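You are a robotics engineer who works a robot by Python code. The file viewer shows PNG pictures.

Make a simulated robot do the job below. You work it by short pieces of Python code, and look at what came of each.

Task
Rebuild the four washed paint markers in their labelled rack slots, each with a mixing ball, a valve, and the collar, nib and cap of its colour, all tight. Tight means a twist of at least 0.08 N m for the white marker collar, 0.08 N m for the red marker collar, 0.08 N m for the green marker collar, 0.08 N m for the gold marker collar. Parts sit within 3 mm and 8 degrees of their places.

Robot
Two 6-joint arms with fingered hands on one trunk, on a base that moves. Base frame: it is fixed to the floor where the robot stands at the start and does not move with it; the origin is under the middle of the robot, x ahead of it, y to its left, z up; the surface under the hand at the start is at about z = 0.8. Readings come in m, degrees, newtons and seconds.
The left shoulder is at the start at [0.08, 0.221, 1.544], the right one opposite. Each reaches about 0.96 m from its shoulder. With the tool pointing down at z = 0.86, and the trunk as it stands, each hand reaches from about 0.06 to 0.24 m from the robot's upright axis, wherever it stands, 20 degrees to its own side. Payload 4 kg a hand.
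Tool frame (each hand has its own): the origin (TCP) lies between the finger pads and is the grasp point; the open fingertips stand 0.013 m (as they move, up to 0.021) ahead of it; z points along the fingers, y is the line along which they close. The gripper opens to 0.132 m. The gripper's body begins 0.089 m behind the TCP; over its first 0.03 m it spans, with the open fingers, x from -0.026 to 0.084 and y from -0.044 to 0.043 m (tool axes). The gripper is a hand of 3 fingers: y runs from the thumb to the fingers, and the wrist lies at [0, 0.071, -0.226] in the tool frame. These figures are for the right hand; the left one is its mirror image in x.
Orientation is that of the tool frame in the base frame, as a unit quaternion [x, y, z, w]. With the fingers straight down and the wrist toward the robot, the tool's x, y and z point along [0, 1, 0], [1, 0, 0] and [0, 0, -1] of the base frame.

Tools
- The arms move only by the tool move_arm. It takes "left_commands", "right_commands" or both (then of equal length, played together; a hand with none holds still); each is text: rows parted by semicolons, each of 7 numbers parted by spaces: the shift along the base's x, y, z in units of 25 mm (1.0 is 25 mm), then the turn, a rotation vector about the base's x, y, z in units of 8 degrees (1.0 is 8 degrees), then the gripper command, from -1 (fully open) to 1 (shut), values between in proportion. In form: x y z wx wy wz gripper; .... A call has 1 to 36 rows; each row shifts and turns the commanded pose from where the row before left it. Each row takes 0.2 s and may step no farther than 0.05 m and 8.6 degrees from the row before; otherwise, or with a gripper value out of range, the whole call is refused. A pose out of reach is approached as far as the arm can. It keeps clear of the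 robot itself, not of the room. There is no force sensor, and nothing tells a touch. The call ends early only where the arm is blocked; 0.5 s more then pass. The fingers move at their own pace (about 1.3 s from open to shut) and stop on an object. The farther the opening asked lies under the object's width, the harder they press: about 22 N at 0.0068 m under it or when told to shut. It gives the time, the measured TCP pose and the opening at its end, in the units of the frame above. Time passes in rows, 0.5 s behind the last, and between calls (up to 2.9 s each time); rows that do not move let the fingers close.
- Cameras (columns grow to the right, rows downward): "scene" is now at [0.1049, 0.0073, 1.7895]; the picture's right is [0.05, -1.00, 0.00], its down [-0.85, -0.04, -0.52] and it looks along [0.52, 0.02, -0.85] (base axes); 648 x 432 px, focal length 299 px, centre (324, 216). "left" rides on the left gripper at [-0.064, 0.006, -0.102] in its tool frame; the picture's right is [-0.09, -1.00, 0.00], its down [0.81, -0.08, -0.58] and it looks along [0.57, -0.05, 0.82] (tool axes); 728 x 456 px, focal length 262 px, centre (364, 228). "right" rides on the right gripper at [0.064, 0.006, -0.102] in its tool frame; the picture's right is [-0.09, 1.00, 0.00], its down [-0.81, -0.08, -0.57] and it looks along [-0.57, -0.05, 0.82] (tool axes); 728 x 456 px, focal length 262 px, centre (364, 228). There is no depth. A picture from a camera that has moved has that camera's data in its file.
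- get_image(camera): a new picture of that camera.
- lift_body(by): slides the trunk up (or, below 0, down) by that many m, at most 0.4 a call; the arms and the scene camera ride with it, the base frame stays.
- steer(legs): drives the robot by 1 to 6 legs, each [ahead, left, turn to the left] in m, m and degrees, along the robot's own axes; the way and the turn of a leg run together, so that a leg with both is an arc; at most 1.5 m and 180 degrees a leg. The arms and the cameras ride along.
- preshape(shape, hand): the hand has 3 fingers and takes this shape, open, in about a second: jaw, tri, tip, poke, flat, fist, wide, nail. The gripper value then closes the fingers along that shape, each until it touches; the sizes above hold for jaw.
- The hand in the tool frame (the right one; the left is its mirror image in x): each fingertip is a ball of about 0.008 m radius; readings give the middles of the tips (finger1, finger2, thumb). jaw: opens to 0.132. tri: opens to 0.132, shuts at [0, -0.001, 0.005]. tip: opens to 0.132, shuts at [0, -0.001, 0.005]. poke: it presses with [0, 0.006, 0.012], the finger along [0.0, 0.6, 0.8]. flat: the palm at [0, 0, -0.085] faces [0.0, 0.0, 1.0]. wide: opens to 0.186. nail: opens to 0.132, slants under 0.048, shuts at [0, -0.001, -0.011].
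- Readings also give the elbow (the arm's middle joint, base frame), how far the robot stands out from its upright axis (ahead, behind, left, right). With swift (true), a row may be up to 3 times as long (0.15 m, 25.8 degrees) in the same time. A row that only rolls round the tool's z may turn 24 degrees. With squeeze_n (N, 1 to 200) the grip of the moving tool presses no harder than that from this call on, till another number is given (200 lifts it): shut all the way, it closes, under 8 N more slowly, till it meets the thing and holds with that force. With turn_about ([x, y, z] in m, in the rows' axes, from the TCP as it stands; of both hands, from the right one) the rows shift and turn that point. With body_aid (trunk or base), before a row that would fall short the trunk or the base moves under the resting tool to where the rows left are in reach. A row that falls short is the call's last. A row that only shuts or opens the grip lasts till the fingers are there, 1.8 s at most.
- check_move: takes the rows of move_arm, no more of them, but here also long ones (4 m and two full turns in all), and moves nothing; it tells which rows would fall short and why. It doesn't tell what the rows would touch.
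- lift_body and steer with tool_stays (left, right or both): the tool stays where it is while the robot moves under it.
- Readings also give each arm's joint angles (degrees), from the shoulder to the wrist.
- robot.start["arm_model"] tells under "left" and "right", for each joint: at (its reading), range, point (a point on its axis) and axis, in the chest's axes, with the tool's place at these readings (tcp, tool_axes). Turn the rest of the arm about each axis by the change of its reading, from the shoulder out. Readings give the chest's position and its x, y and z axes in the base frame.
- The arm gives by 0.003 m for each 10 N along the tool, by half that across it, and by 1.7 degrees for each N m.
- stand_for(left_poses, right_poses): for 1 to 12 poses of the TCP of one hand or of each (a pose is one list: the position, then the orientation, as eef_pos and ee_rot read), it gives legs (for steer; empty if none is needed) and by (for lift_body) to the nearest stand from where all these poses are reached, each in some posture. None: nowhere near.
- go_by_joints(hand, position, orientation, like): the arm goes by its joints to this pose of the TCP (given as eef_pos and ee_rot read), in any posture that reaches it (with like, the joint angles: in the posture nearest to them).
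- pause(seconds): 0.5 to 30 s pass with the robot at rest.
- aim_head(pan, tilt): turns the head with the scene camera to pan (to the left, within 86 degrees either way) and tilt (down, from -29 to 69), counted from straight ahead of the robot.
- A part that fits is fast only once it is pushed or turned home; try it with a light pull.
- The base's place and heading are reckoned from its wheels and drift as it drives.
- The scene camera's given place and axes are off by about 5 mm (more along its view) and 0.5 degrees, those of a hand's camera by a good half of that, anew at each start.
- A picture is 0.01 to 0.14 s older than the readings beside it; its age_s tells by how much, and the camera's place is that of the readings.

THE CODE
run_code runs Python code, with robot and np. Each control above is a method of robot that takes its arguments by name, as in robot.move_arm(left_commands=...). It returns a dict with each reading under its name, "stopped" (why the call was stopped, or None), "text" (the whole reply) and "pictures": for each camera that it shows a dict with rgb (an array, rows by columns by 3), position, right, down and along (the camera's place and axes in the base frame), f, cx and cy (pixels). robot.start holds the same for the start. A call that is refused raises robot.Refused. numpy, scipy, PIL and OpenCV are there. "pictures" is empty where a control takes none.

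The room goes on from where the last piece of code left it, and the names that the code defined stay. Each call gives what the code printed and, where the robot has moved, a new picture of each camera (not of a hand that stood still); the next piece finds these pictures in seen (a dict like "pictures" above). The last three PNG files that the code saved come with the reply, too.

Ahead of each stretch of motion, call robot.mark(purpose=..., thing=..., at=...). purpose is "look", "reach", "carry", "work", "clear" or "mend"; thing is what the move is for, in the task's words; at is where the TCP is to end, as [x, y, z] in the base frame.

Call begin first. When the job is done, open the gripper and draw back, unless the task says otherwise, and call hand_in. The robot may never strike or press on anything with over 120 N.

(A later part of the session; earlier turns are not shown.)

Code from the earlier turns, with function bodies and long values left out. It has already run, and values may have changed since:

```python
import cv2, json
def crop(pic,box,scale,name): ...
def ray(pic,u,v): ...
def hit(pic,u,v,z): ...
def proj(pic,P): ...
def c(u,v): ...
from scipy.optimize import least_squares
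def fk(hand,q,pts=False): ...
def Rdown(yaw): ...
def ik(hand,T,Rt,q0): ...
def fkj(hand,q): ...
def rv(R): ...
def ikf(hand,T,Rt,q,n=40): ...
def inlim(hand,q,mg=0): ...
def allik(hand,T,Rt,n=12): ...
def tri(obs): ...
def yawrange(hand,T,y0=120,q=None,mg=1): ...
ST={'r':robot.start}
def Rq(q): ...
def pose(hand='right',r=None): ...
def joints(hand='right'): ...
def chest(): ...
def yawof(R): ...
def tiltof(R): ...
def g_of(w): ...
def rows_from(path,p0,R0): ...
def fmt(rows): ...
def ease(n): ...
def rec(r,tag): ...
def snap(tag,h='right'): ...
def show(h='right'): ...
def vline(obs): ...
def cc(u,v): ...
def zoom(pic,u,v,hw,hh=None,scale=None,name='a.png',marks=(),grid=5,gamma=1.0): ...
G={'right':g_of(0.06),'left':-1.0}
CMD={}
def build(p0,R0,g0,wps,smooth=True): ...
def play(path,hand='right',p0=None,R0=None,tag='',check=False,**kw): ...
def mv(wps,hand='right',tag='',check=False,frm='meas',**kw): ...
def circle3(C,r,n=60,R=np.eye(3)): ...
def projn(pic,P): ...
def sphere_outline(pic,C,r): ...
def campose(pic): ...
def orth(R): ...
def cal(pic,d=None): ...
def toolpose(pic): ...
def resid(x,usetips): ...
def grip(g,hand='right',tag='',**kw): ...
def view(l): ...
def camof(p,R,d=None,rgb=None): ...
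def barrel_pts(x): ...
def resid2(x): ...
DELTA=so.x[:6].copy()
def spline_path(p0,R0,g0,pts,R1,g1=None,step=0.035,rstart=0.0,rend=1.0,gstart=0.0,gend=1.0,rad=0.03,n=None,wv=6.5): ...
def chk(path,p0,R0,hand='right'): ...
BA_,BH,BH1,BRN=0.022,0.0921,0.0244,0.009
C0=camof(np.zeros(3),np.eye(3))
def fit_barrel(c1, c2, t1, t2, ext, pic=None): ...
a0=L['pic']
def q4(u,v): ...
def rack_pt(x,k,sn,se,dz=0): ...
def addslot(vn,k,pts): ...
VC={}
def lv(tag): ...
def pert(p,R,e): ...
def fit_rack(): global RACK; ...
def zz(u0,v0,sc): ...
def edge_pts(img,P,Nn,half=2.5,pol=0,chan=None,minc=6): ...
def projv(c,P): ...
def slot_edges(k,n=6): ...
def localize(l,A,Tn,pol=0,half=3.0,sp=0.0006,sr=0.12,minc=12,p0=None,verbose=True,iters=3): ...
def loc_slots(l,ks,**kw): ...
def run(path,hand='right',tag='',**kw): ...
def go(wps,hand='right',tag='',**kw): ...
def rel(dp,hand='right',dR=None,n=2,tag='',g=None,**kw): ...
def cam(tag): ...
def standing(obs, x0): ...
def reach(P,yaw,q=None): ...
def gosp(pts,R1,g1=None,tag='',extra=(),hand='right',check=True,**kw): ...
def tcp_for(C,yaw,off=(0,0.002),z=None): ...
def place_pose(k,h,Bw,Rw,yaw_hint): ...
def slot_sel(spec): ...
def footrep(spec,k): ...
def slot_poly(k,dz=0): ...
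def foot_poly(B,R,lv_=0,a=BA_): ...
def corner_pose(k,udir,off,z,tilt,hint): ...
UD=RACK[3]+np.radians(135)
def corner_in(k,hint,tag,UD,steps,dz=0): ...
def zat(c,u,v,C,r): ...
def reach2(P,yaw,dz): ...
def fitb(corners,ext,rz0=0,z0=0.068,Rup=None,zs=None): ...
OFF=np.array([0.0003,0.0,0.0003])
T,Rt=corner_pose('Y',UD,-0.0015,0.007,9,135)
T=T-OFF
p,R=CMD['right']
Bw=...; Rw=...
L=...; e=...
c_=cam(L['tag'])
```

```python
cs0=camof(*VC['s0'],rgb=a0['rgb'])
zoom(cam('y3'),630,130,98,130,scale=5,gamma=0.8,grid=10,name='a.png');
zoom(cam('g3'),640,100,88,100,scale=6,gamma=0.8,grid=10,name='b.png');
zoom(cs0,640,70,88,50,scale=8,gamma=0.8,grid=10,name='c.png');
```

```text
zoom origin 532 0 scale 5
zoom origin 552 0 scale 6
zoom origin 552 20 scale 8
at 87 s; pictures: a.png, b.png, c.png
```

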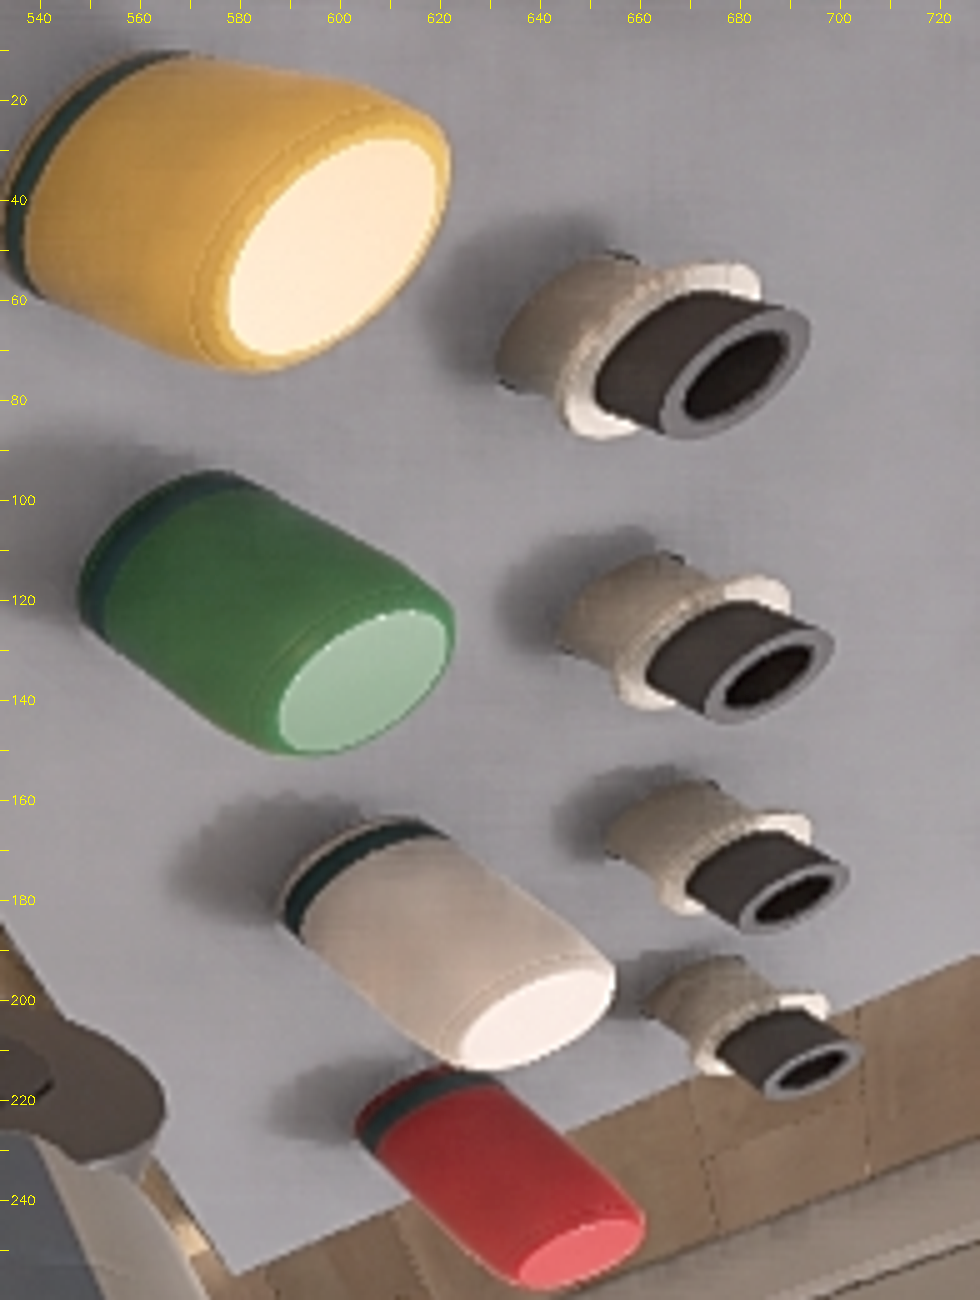

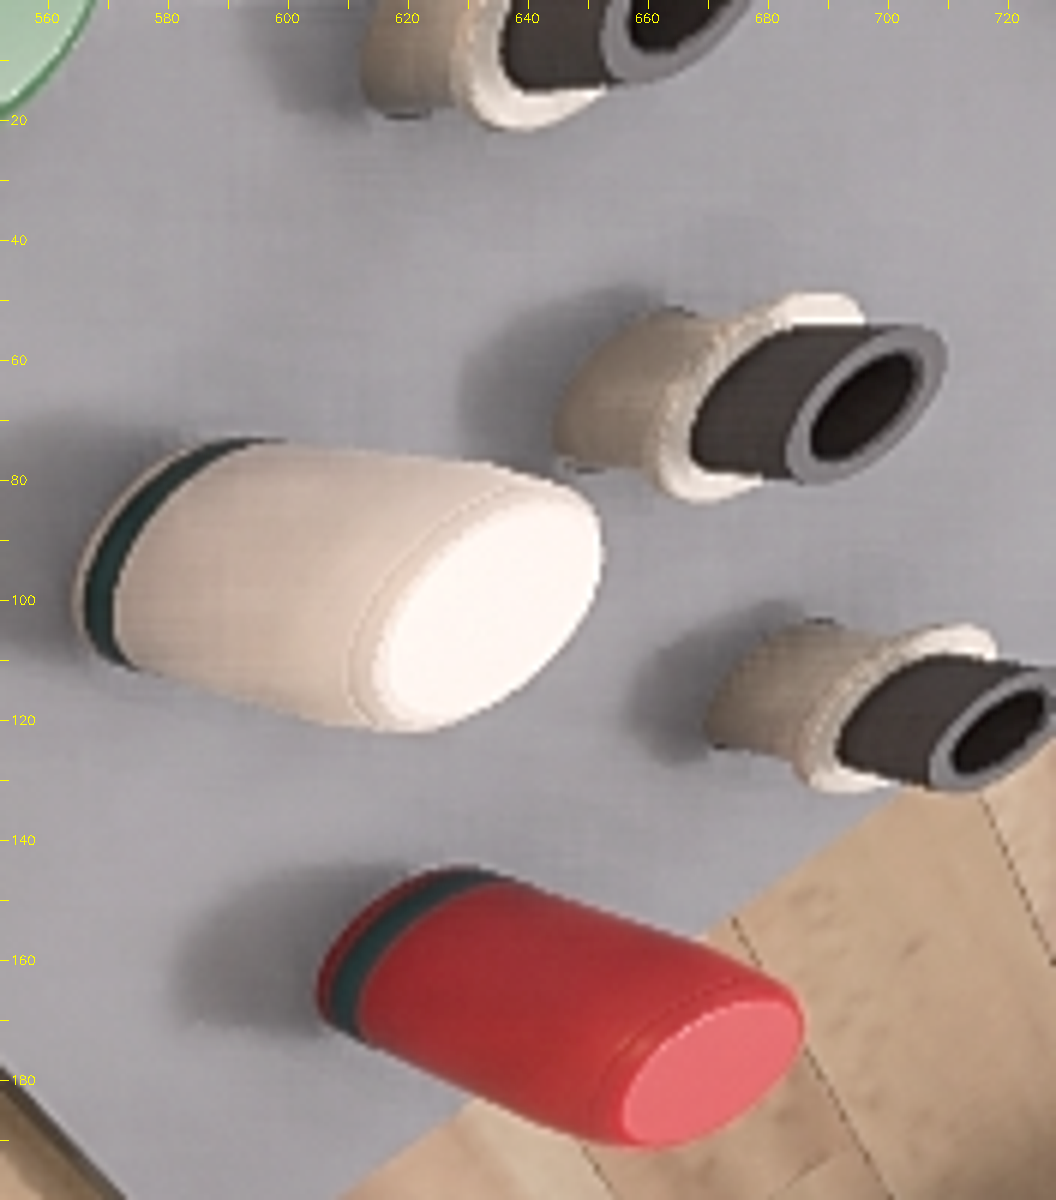

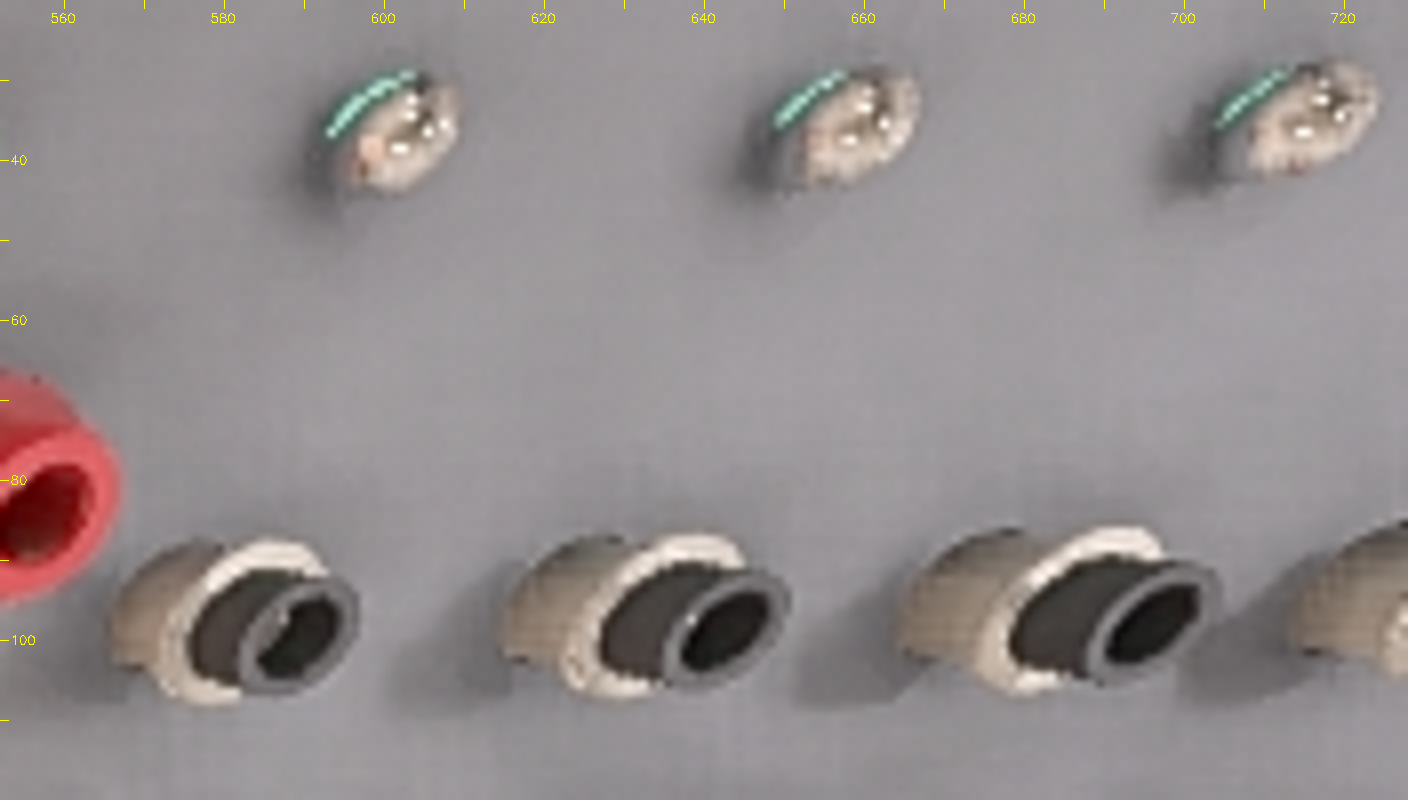

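```python
cy3=cam('y3');cg3=cam('g3')
za=zz(532,0,5);zb=zz(552,0,6);zc=zz(552,20,8)
print('v4',tri([(cs0,*zc(298,635)),(cy3,*za(735,373))]))
print('v3',tri([(cs0,*zc(727,629)),(cy3,*za(769,674))]))
print('v2',tri([(cs0,*zc(1154,623)),(cy3,*za(795,898)),(cg3,*zb(866,405))]))
print('v1',tri([(cy3,*za(812,1068)),(cg3,*zb(1000,728))]))
print('capW',tri([(cy3,*za(537,1018)),(cg3,*zb(488,608)),(cs0,*q4(518,537))]))
print('capR',tri([(cy3,*za(580,1253)),(cg3,*zb(712,1072))]))
print('capG',tri([(cy3,*za(364,681)),(cs0,*q4(181,564))]))
print('capY',tri([(cy3,*za(333,246)),(cs0,345+1070/6,15+778/6)]))
print('mat corner',tri([(cy3,*za(236,1274)),(cs0,*q4(660,643)),(cg3,582.5,212.5)]))
for uv in[(392,133),(843,128),(1295,120)]: print('ball',hit(cs0,*zc(*uv),0.812))
def dia_px(c,P,npx_v): return npx_v*((np.array(P)-c['position'])@c['along'])/262
P=hit(cs0,*zc(392,133),.812);print(dia_px(cs0,P,14))
for r_ in(0.005,0.0055,0.006):
    o=sphere_outline(cs0,P,r_);print(r_,o.min(0),o.max(0))
```

```text
v4 (array([0.60052464, 0.53112339, 0.83985693]), [0.0001, 0.0001])
v3 (array([0.60444621, 0.58290135, 0.84014857]), [0.0001, 0.0001])
v2 (array([0.60847428, 0.63506141, 0.84013832]), [0.0001, 0.0003, 0.0002])
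v1 (array([0.61177737, 0.68818699, 0.83906435]), [0.0001, 0.0001])
capW (array([0.64650946, 0.60530139, 0.8559881 ]), [0.0003, 0.0002, 0.0002])
capR (array([0.65588195, 0.68261713, 0.85543758]), [0.0002, 0.0002])
capG (array([0.64611798, 0.52246433, 0.85567044]), [0.0003, 0.0003])
capY (array([0.634081  , 0.46819581, 0.85678159]), [0.0, 0.0])
mat corner (array([0.70205747, 0.70925967, 0.81555854]), [0.0015, 0.0017, 0.0031])
ball [0.5510098  0.54143123 0.812     ]
ball [0.55538634 0.59514614 0.812     ]
ball [0.55945934 0.64870951 0.812     ]
0.013431143450188622
0.005 [594.06953038  30.09679148] [608.11824774  43.00445146]
0.0055 [593.38654318  29.43502482] [608.84063604  43.63454007]
0.006 [592.70534237  28.77159389] [609.56499076  44.26323207]
at 87 s; pictures: none, as the robot has not moved
```

```python
robot.mark(purpose='clear',thing='gold marker barrel',at=[0.754,0.423,1.005])
go([dict(g=g_of(0.040),n=2,gnow=True)],tag='y7');L=snap('y7')
r=robot.lift_body(by=0.12);ST['r']=r;show();print(r['trunk travel left (down, up)']);L=snap('y8')
```

```text
y7: rows 2 stop None p [0.7548 0.4223 0.8848] yaw 136.3 tilt 2.0 read-cmd [ 1.2 -1.2  0.1] [-0.   0.1 -0.2] w 0.0403 q [   3.4    3.3   96.5  -24.6  -69.9 -136.9] chest [0.2232, 0.7097, 1.4651]
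t 90.7 stop None p [0.7538 0.4225 1.0031] yaw 136.2 tilt 1.85 w 0.0403 q [   3.4    3.3   96.4  -24.6  -69.8 -136.9] chest [0.2225, 0.7091, 1.584]
[-0.837, 0.003]
at 91 s; pictures: scene, right, left
```

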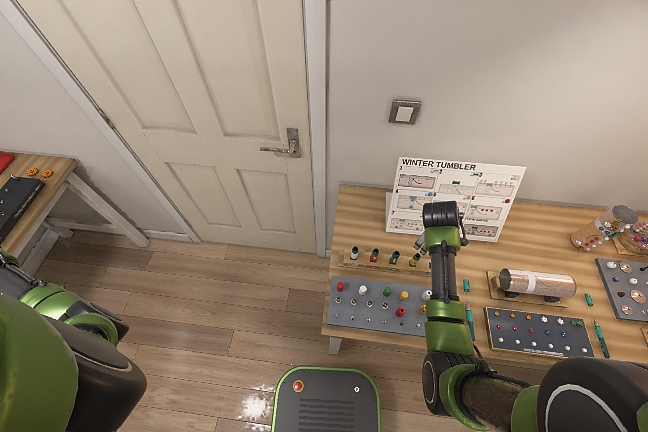

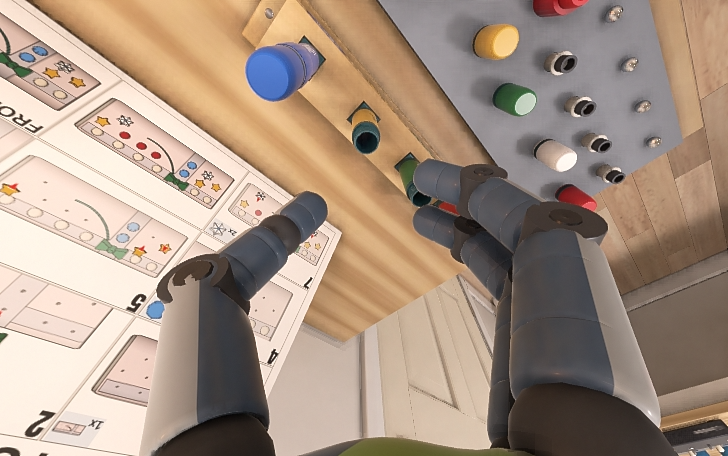

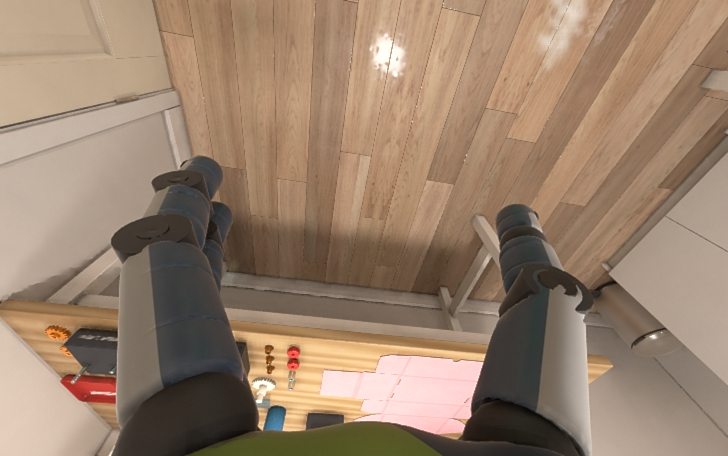

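```python
p,R=localize(L,*slot_sel({'B':[0,3],'Y':[0,3],'G':[0,3]}))
CMD['right']=(p.copy(),CMD['right'][1])
cy8=cam('y8')
robot.mark(purpose='reach',thing='mixing ball',at=[0.549,0.533,0.83])
r=robot.preshape(shape='tip',hand='right');ST['r']=r;G['right']=-1.0;show();print(r['right_fingertips'],r['right_shape'])
zoom(cy8,610,95,80,95,scale=6,gamma=0.8,grid=10,name='a.png');
```

```text
y8 loc n 32 of 36 rms px 0.4 corr mm [-0.6  0.6 -0. ] [0.06 0.06 0.02]
t 91.5 stop None p [0.7539 0.4226 1.0036] yaw 136.3 tilt 1.85 w 0.1312 q [   3.4    3.2   96.6  -24.6  -70.  -137. ] chest [0.2228, 0.7092, 1.5837]
[[0.0116, 0.0724, 0.0061], [-0.0119, 0.0725, 0.0068], [0.0002, -0.0726, 0.005]] tip
zoom origin 530 0 scale 6
at 92 s; pictures: scene, right, a.png
```

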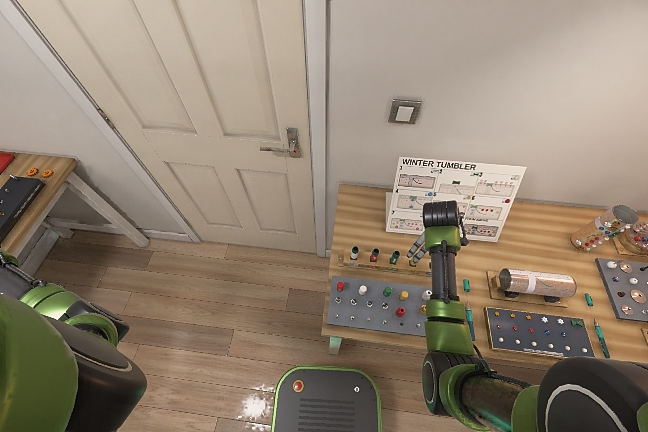

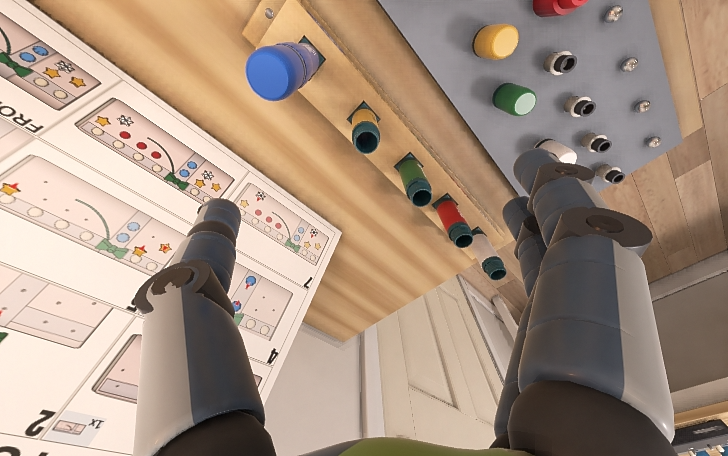

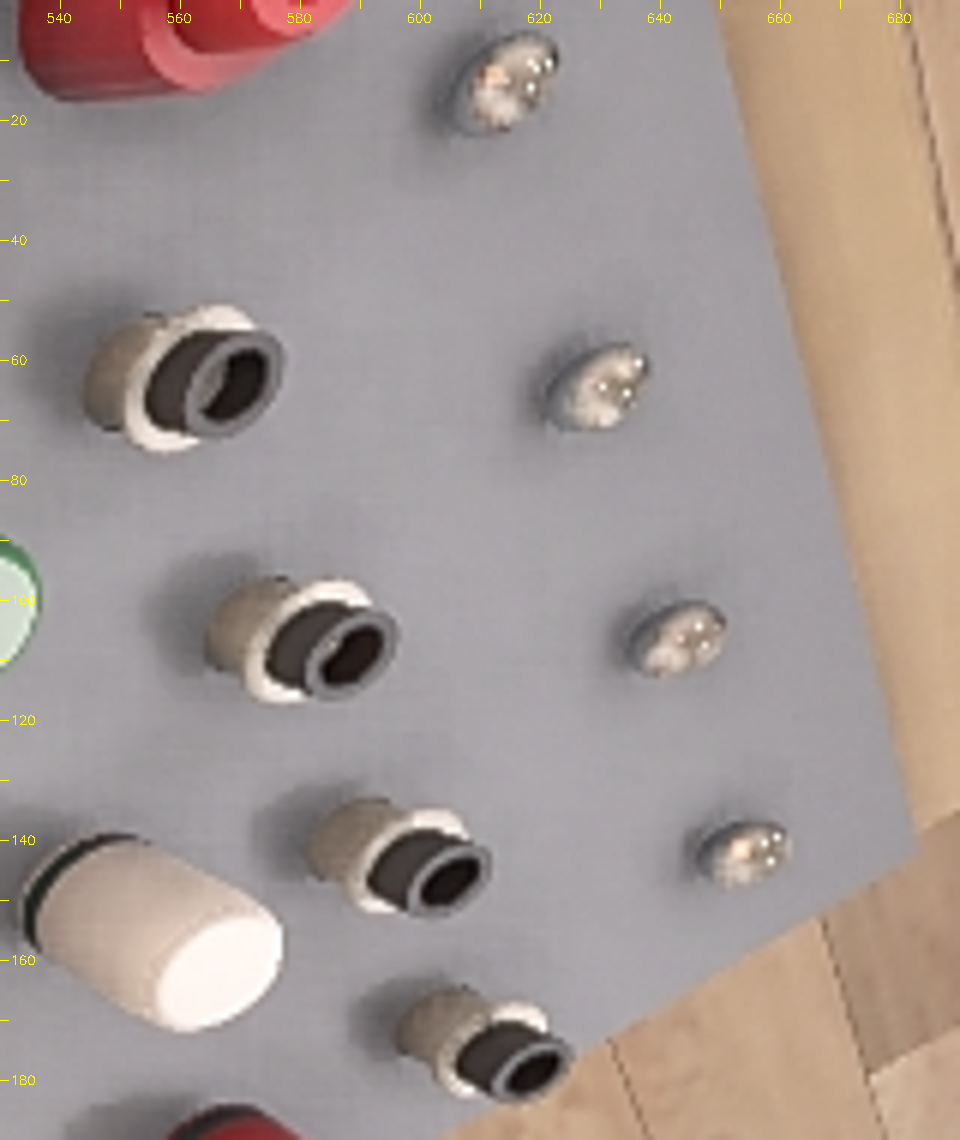

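```python
zd=zz(530,0,6)
BALL={}
for k,u8,u0 in(('4',(508,85),(392,133)),('3',(598,387),(843,128)),('2',(678,639),(1295,120))):
    BALL[k],e=tri([(cy8,*zd(*u8)),(cs0,*zc(*u0))]);print(k,BALL[k].round(4),e)
zb_=np.mean([b[2] for b in BALL.values()]);BALL['1']=hit(cy8,*zd(745,854),zb_);print(BALL['1'])
print('v4',tri([(cs0,*zc(298,635)),(cy8,*zd(235,382))]))
T=BALL['4'].copy();T[2]=0.868
p,R=CMD['right']
gosp([[0.66,0.48,0.97],T+[0.005,-0.003,0.035],T],Rdown(92),g_of(0.022),tag='b0',step=0.028,rend=0.85,gend=0.7,rad=0.04);L=snap('b0');print(L['tips'])
```

```text
4 [0.5505 0.5358 0.8202] [0.0004, 0.0004]
3 [0.5548 0.5874 0.8205] [0.0, 0.0]
2 [0.5588 0.6393 0.8207] [0.0, 0.0]
[0.5626577  0.69201079 0.82047485]
v4 (array([0.60058537, 0.53130931, 0.83948051]), [0.0, 0.0])
b0: rows 11 stop None p [0.5481 0.5362 0.8679] yaw 92.1 tilt 0.2 read-cmd [-2.4  0.4 -0.1] [-0.   0.2  0.1] w 0.0216 q [-25.8 -13.8  90.4 -36.1 -94.2 -63.3] chest [0.2221, 0.7092, 1.5839]
[[ 0.0117  0.018   0.0055]
 [-0.0121  0.018   0.0049]
 [ 0.     -0.0189  0.0034]]
at 94 s; pictures: scene, right
```

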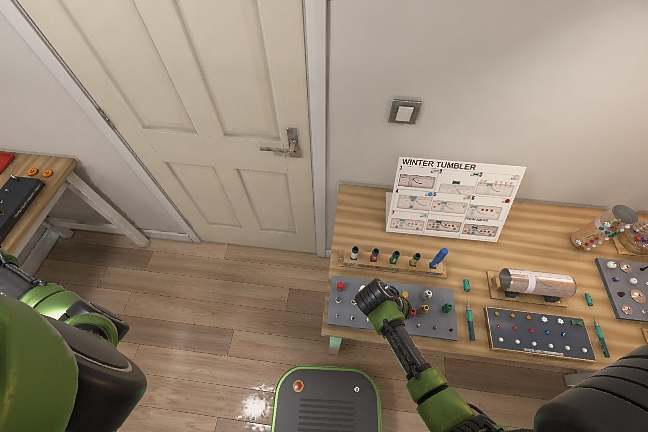

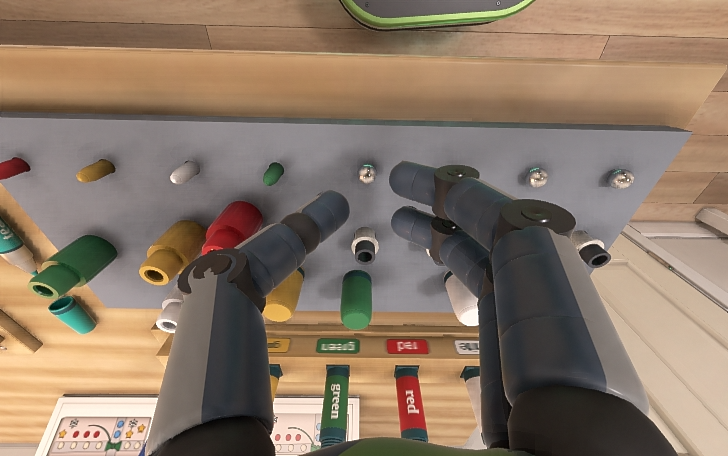

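```python
cb0=cam('b0')
zoom(cb0,366,215,60,60,scale=8,gamma=0.8,name='a.png');
zoom(cb0,150,215,150,90,scale=5,gamma=0.8,grid=10,name='b.png');
zoom(cb0,580,215,70,60,scale=8,gamma=0.8,grid=10,name='c.png');
```

```text
zoom origin 306 155 scale 8
zoom origin 0 125 scale 5
zoom origin 510 155 scale 8
at 94 s; pictures: a.png, b.png, c.png
```

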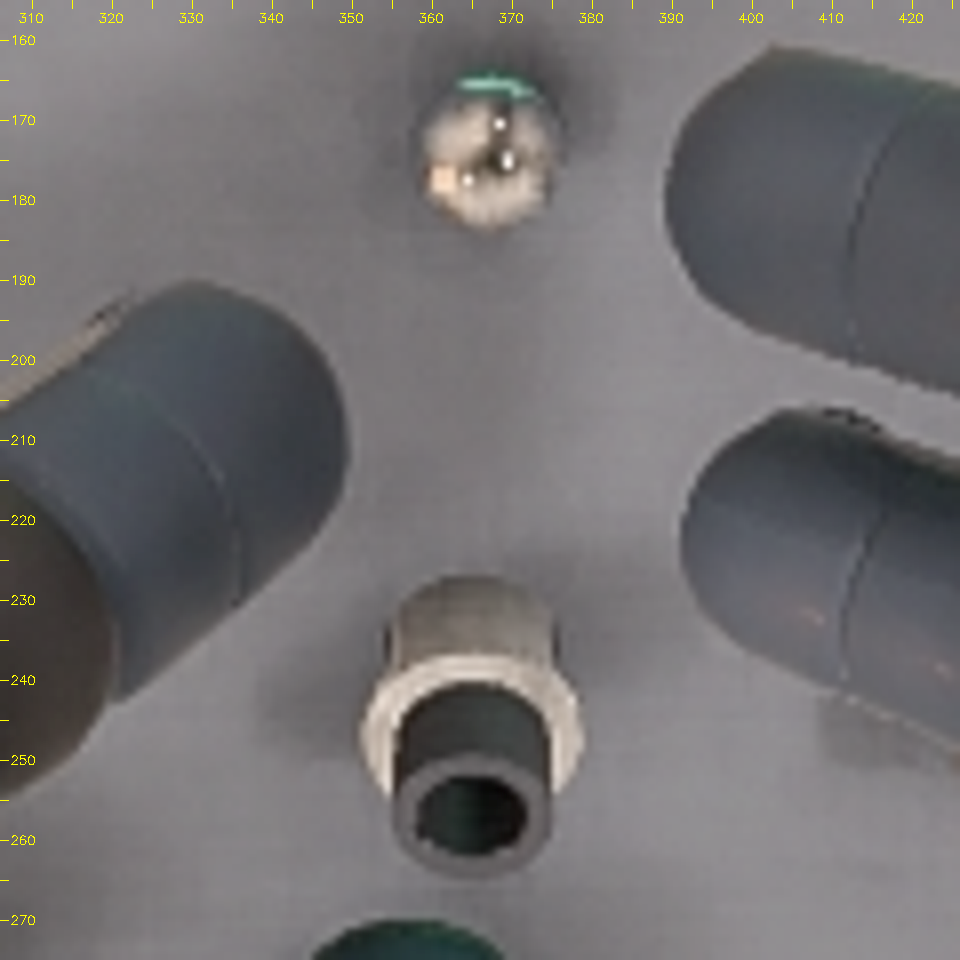

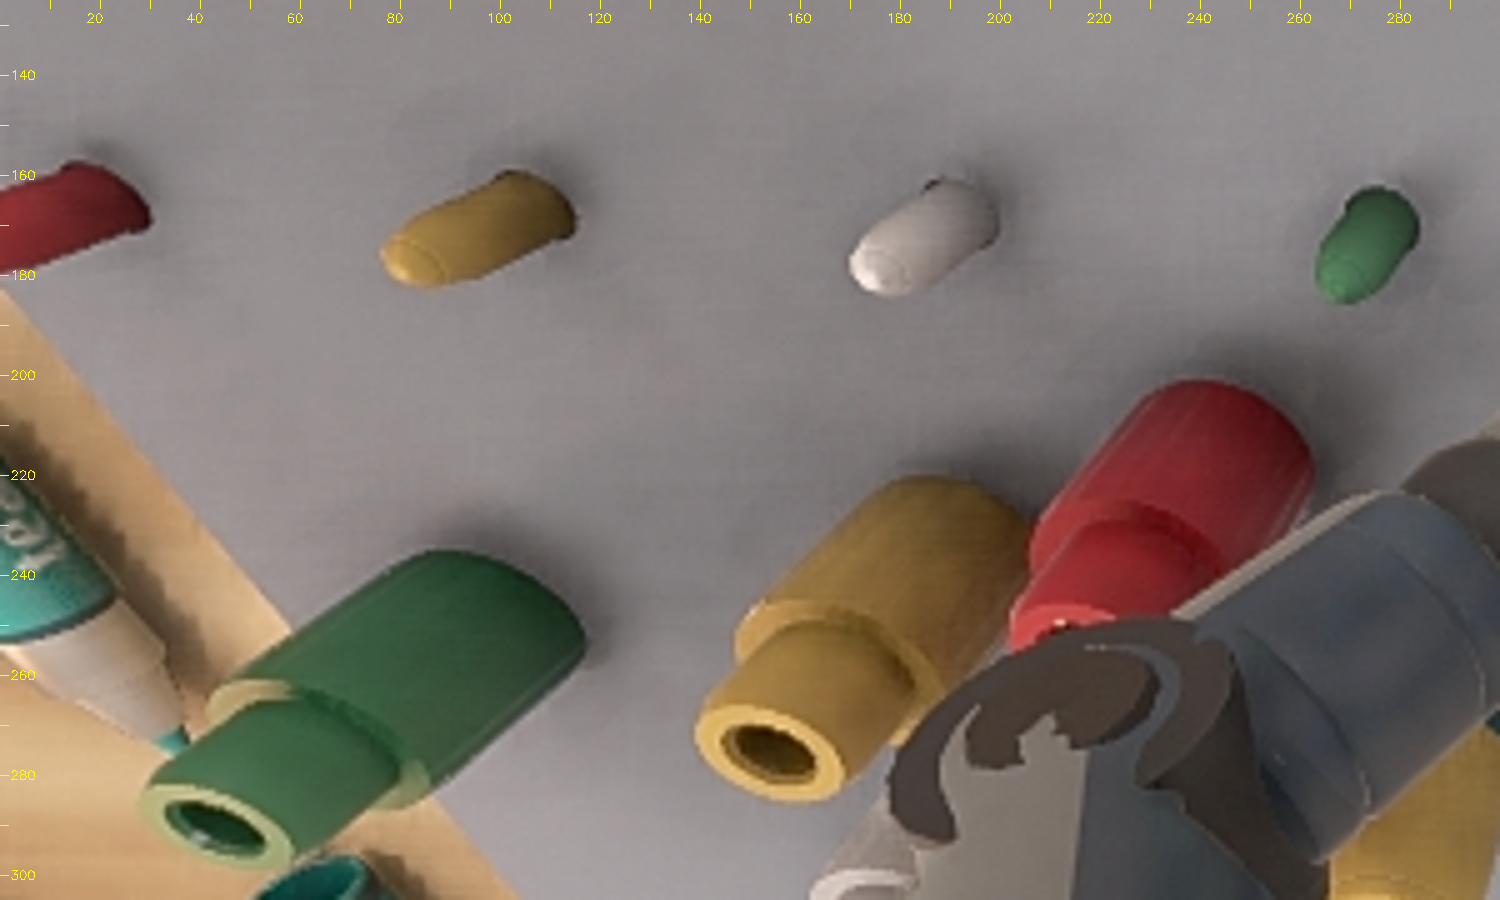

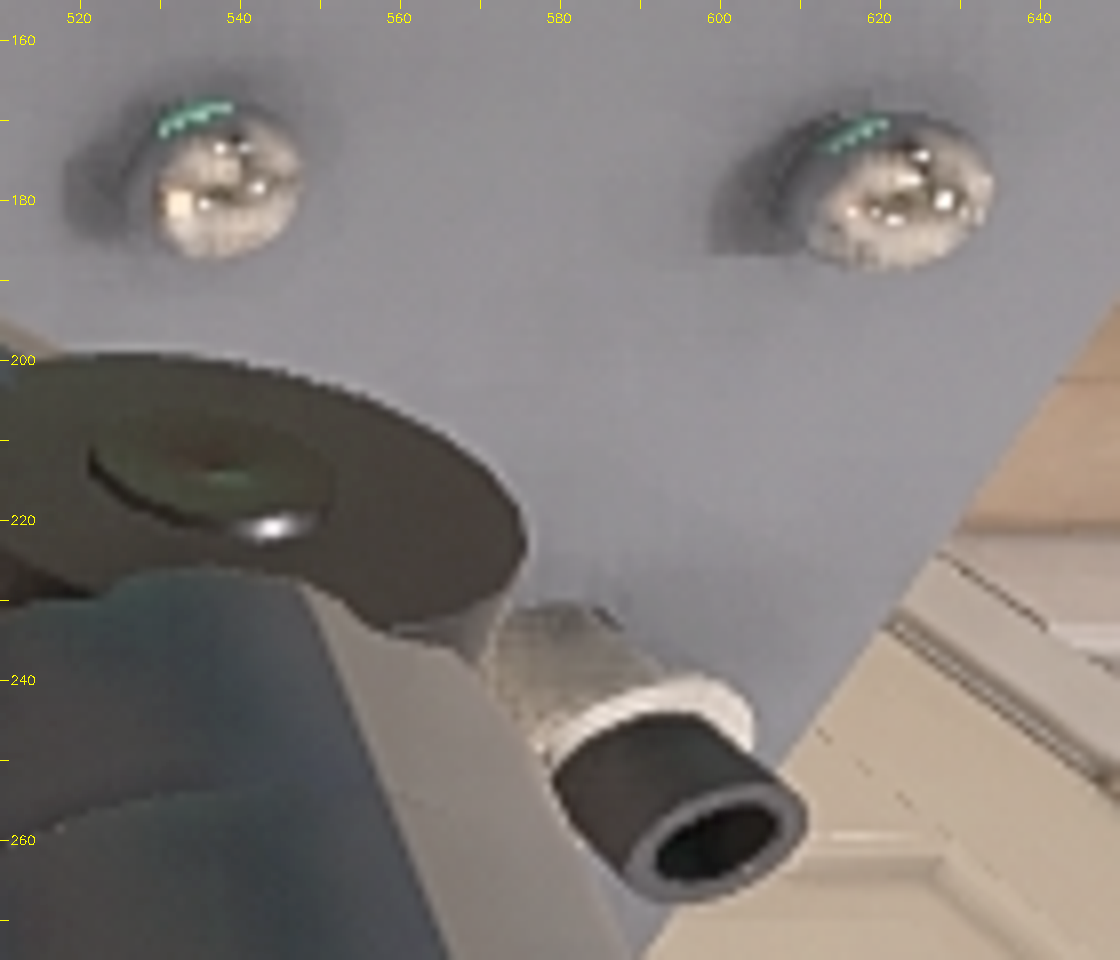

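```python
MOB=[]
def ob(v,**kw):
    for k,uv in kw.items(): MOB.append((v,k,float(uv[0]),float(uv[1])))
ze=zz(306,155,8);zf=zz(0,125,5);zg=zz(510,155,8);zs0=zz(345,15,6)
ob('s0',b4=zc(392,133),b3=zc(843,128),b2=zc(1295,120),v4=zc(298,635),v3=zc(727,629),v2=zc(1154,623),capW=q4(518,537),capG=q4(181,564),capY=zs0(1070,778),colG=zs0(241,656),colY=zs0(727,552),colW=zs0(598,862),colR=q4(116,292),nR=zs0(169,160),nY=zs0(518,140),nW=zs0(866,135))
ob('y8',b4=zd(508,85),b3=zd(598,387),b2=zd(678,639),b1=zd(745,854),v4=zd(235,382),v3=zd(351,653),v2=zd(448,878),v1=zd(531,1074),capW=zd(219,971),mFL=zd(917,851))
ob('y3',v4=za(735,373),v3=za(769,674),v2=za(795,898),v1=za(812,1068),capW=za(537,1018),capR=za(580,1253),capG=za(364,681),capY=za(333,246),mBL=za(236,1274))
ob('g3',v2=zb(866,405),v1=zb(1000,728),capW=zb(488,608),capR=zb(712,1072))
ob('b0',b4=(367,174.3),b2=zg(217,180),b1=zg(892,190),v4=ze(472,815),v1=zg(717,841),colG=zf(215,825),colY=zf(770,752),nY=zf(398,258),nW=zf(865,272),mFL=(691.3,131.3))
LM={}
def fit_mat(free_delta=False):
    global DELTA
    vs=sorted({o[0] for o in MOB});ls=sorted({o[1] for o in MOB if sum(x[1]==o[1] for x in MOB)>1})
    V0={n:(VC[n] if n in FIX else view(lv(n))) for n in vs}
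    X0=[tri([(camof(*V0[v]),u,w) for v,l_,u,w in MOB if l_==l])[0] for l in ls]
    def f(x):
        res=[];C={};P=x[6*len(vs):].reshape(-1,3)
        for i,n in enumerate(vs):
            e=x[6*i:6*i+6];res+=list(e[:3]/(0.0003 if n in FIX else 0.0006))+list(e[3:]/np.radians(0.1));C[n]=camof(*pert(*V0[n],e))
        for v,l,u,w in MOB:
            if l in ls: res+=list((proj(C[v],P[ls.index(l)])-[u,w])/(1.0 if l[0] in 'n' else 0.4))
        return np.array(res)
    so=least_squares(f,np.r_[np.zeros(6*len(vs)),np.ravel(X0)],x_scale=0.001,loss='soft_l1')
    for i,n in enumerate(vs):
        if n not in FIX: VC[n]=pert(*V0[n],so.x[6*i:6*i+6])
        print(n,(so.x[6*i:6*i+3]*1000).round(1),np.degrees(so.x[6*i+3:6*i+6]).round(2))
    for l,P in zip(ls,so.x[6*len(vs):].reshape(-1,3)): LM[l]=P
    print('cost',so.cost,len(so.fun));print({k:v.round(4).tolist() for k,v in LM.items()})
FIX={'s0','y8','y3','g3'}
fit_mat();cb0=cam('b0')
print('b0 true-cmd',VC['b0'][0]-CMD['right'][0])
print('valve4 base near edge z',zat(cb0,365,226.7,LM['v4'],0.0068),'flange',zat(cb0,365,236.8,LM['v4'],0.009),'stem base',zat(cb0,365,240.3,LM['v4'],0.006))
print('mat front edge',[hit(cb0,u,v,LM['mFL'][2]).round(4) for u,v in[(0,117),(364,123.5)]])
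```

```text
b0 [-0.2  0.1  0.4] [0.04 0.01 0.01]
g3 [-0. -0. -0.] [-0.03 -0.01  0.  ]
s0 [0.1 0.  0. ] [ 0.   -0.02 -0.04]
y3 [ 0.1 -0.1 -0.1] [-0.02 -0.01 -0.07]
y8 [-0.   0.1  0. ] [ 0.01 -0.02  0.08]
cost 7.202414004830211 120
{'b1': [0.5628, 0.6908, 0.8213], 'b2': [0.5589, 0.6386, 0.8214], 'b3': [0.555, 0.5868, 0.8212], 'b4': [0.551, 0.5351, 0.8214], 'capG': [0.6464, 0.5224, 0.8558], 'capR': [0.6562, 0.6815, 0.8559], 'capW': [0.6468, 0.605, 0.8561], 'capY': [0.6343, 0.4682, 0.8568], 'colG': [0.6013, 0.329, 0.8578], 'colY': [0.5927, 0.4051, 0.8579], 'mFL': [0.5377, 0.7216, 0.8157], 'nW': [0.5422, 0.4266, 0.8341], 'nY': [0.538, 0.375, 0.8336], 'v1': [0.6125, 0.6867, 0.8399], 'v2': [0.6087, 0.6347, 0.8402], 'v3': [0.6047, 0.5829, 0.84], 'v4': [0.6008, 0.5311, 0.8399]}
b0 true-cmd [-0.00227833  0.00027309  0.00035181]
valve4 base near edge z [0.594  0.5316 0.815 ] flange [0.5918 0.5316 0.83  ] stem base [0.5948 0.5315 0.83  ]
mat front edge [array([0.5083, 0.3338, 0.8157]), array([0.523 , 0.5348, 0.8157])]
at 94 s; pictures: none, as the robot has not moved
```

```python
MATZ=0.8157
def Rx(a): return cv2.Rodrigues(np.array([np.radians(a),0,0]))[0]
def Ry(a): return cv2.Rodrigues(np.array([0,np.radians(a),0]))[0]
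OFFM=VC['b0'][0]-CMD['right'][0]
Rb=Rdown(92)@Rx(-4)
def ball_tcp(P,R,z=0.829):
    T=P-R@np.array([0,0.0022,0.0075]);T[2]=z;return T
T=ball_tcp(LM['b4'],Rb)
go([dict(p=T-OFFM,R=Rb,n=4)],tag='b1');L=snap('b1')
c_=cam('b1');zoom(c_,368,200,50,45,scale=10,gamma=0.7,marks=[sphere_outline(c_,LM['b4'],0.0056)]);
```

```text
b1: rows 4 stop None p [0.553  0.5305 0.8317] yaw 91.9 tilt 3.9 read-cmd [-0.3 -1.6  3.1] [-0.1  0.2 -0. ] w 0.0229 q [-21.4 -12.2  83.  -33.7 -85.4 -63.3] chest [0.2216, 0.7093, 1.584]
zoom origin 318 155 scale 10
at 96 s; pictures: scene, right, a.png
```

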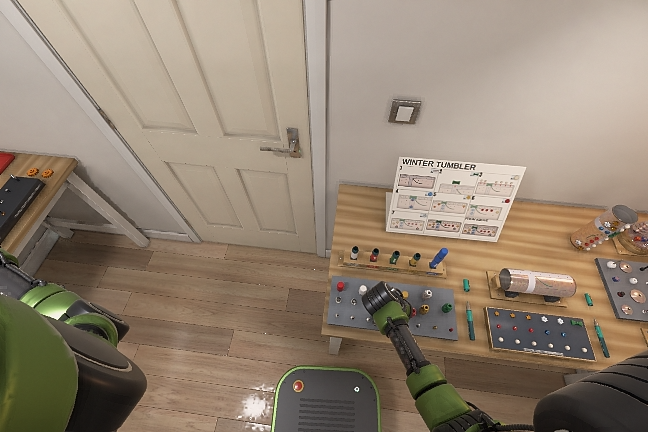

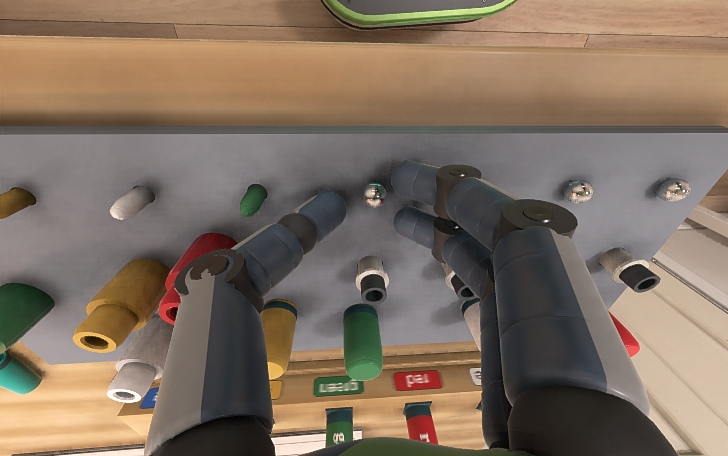

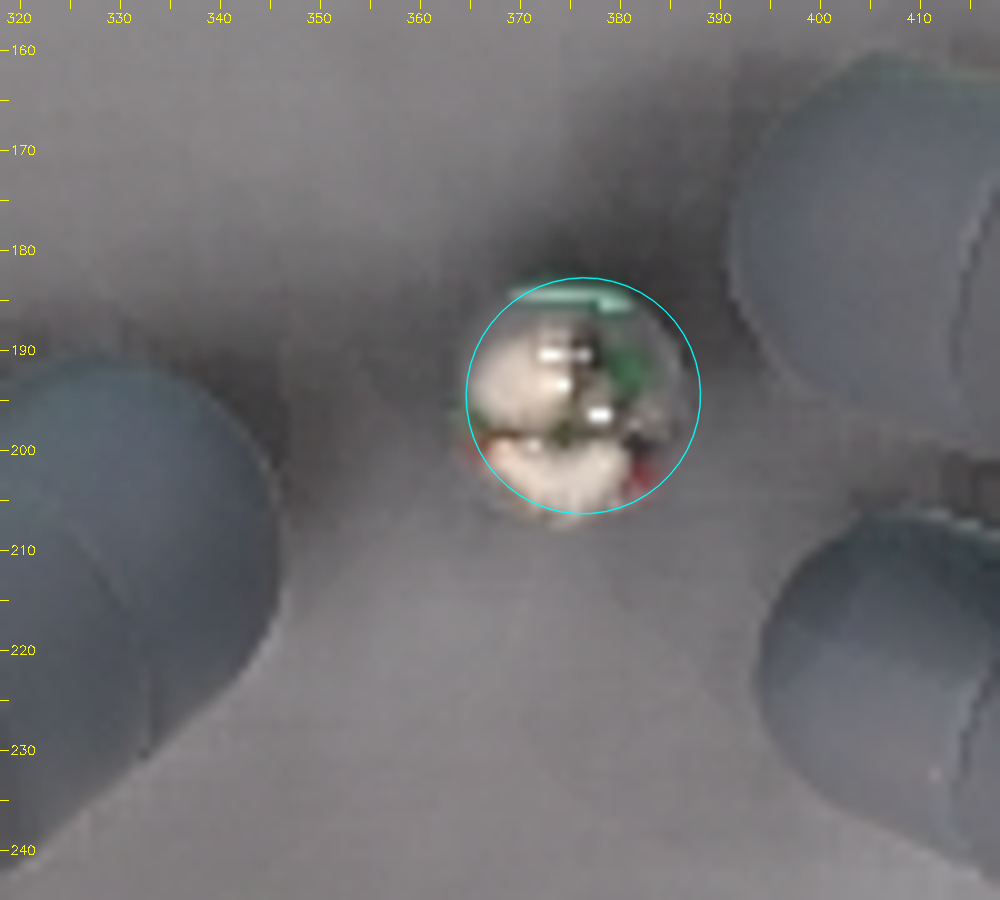

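```python
def fit_circle(c,C,r,pol=0,arc=(0,360),half=2.5,n=40,minc=8,free='xy',R=np.eye(3),chan=None,verbose=False):
    """fit a horizontal circle (known z) to edges in camera dict c (with rgb). returns centre, radius"""
    x=np.array([C[0],C[1],C[2],r],float);t=np.radians(np.linspace(arc[0],arc[1],n,endpoint=False))
    D=np.c_[np.cos(t),np.sin(t),0*t]@R.T
    idx=[i for i,k in enumerate('xyzr') if k in free]
    for it in range(3):
        U=projv(c,x[:3]+D*x[3]);U2=projv(c,x[:3]+D*x[3]*1.01)
        Tn=projv(c,x[:3]+D*x[3]+1e-5*np.cross(R[:,2],D))-U;Tn/=np.linalg.norm(Tn,axis=1)[:,None];N=np.c_[Tn[:,1],-Tn[:,0]];N*=np.sign(((U2-U)*N).sum(1))[:,None]
        off,st=edge_pts(c['rgb'],U,N,half=half if it==0 else 1.5,pol=pol,chan=chan);ok=st>minc;Q=U+N*off[:,None]
        if ok.sum()<6: return None
        def f(y):
            xx=x.copy();xx[idx]=y;return ((projv(c,xx[:3]+D*xx[3])-Q)*N).sum(1)[ok]/0.3
        so=least_squares(f,x[idx],x_scale=0.001,loss='soft_l1');x[idx]=so.x
    if verbose: print('circle',x.round(4),'n',ok.sum(),'rms',(0.3*np.sqrt(np.mean(so.fun**2))).round(2))
    return x
def loc_pts(l,obs,sp=0.0007,sr=0.12,verbose=True):
    p,R=view(l)
    def f(e):
        c=camof(*pert(p,R,e));return np.r_[e[:3]/sp,e[3:]/np.radians(sr),np.concatenate([(proj(c,P)-uv)/0.35 for P,uv in obs])]
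    so=least_squares(f,np.zeros(6),x_scale=0.001,loss='soft_l1');VC[l['tag']]=pert(p,R,so.x)
    if verbose: print(l['tag'],'loc',len(obs),'rms px',(0.35*np.sqrt(np.mean(so.fun[6:]**2))).round(2),'corr',(so.x[:3]*1000).round(1),np.degrees(so.x[3:]).round(2),'true-cmd',((VC[l['tag']][0]-CMD['right'][0])*1000).round(1))
    return VC[l['tag']]
def circ_obs(l,name,r,pol):
    c=camof(*view(l),rgb=l['pic']['rgb']);x=fit_circle(c,LM[name],r,pol=pol,free='xyr',half=3,verbose=True);return (LM[name],proj(c,x[:3]))
O=[circ_obs(L,'v4',0.0042,1),circ_obs(L,'v1',0.0042,1),circ_obs(L,'colY',0.0042,1),(LM['b4'],np.array([374.8,195.3]))]
p,R=loc_pts(L,O)
print('ball in tool',R.T@(LM['b4']-p),'tips z',[(p+R@t)[2].round(4) for t in L['tips']],L['tips'])
```

```text
circle [0.6014 0.5303 0.8399 0.0046] n 40 rms 0.18
circle [0.6138 0.6875 0.8399 0.0058] n 37 rms 0.64
circle [0.5932 0.4044 0.8579 0.0043] n 31 rms 0.61
b1 loc 4 rms px 0.18 corr [-0.3  0.7 -0.3] [-0.17  0.01 -0.09] true-cmd [-0.1 -0.3  2.5]
ball in tool [0.00212193 0.00270145 0.00988587] tips z [np.float64(0.8268), np.float64(0.8271), np.float64(0.8272)] [[ 0.0117  0.018   0.0055]
 [-0.012   0.0189  0.0052]
 [ 0.0005 -0.0204  0.0026]]
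at 96 s; pictures: none, as the robot has not moved
```

```python
p,R=CMD['right']
robot.mark(purpose='mend',thing='mixing ball',at=[0.551,0.533,0.885])
go([dict(p=[p[0]-0.002,p[1],0.885],R=Rdown(92),n=4)],tag='b2')
r=robot.preshape(shape='nail',hand='right');ST['r']=r;G['right']=-1.0;show();print(r['right_fingertips'],r['right_shape'])
robot.mark(purpose='reach',thing='mixing ball',at=[0.551,0.533,0.82])
p,R=CMD['right']
go([dict(p=p+[0,0,-0.004],g=g_of(0.05),n=3),dict(p=p+[0,0,-0.025],g=g_of(0.03),n=3)],tag='b3');L=snap('b3');print(L['tips'])
zoom(L['pic'],372,215,130,80,scale=5,gamma=0.6,grid=10);
```

```text
b2: rows 4 stop None p [0.5513 0.5321 0.8873] yaw 91.9 tilt 0.0 read-cmd [-0.   0.   2.3] [-0.   0.  -0.1] w 0.0218 q [-24.6 -14.5  94.2 -36.6 -96.  -65.9] chest [0.2222, 0.7093, 1.5839]
t 97.9 stop None p [0.5512 0.5321 0.8873] yaw 92.1 tilt 0.00 w 0.1318 q [-24.6 -14.5  94.2 -36.6 -96.  -65.9] chest [0.2221, 0.7092, 1.5839]
[[0.0119, 0.071, 0.0063], [-0.0121, 0.0717, 0.0063], [-0.0001, -0.0726, 0.0053]] nail
b3: rows 6 stop None p [0.5512 0.5312 0.861 ] yaw 91.9 tilt 0.1 read-cmd [-0.1 -0.9  1. ] [-0.1 -0.  -0.1] w 0.036 q [-24.6 -13.3  88.5 -36.4 -92.5 -63.3] chest [0.2221, 0.7093, 1.5839]
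[[ 0.0115  0.0257 -0.0115]
 [-0.0117  0.0266 -0.0102]
 [ 0.0002 -0.0265 -0.0117]]
zoom origin 242 135 scale 5
at 100 s; pictures: scene, right, a.png
```

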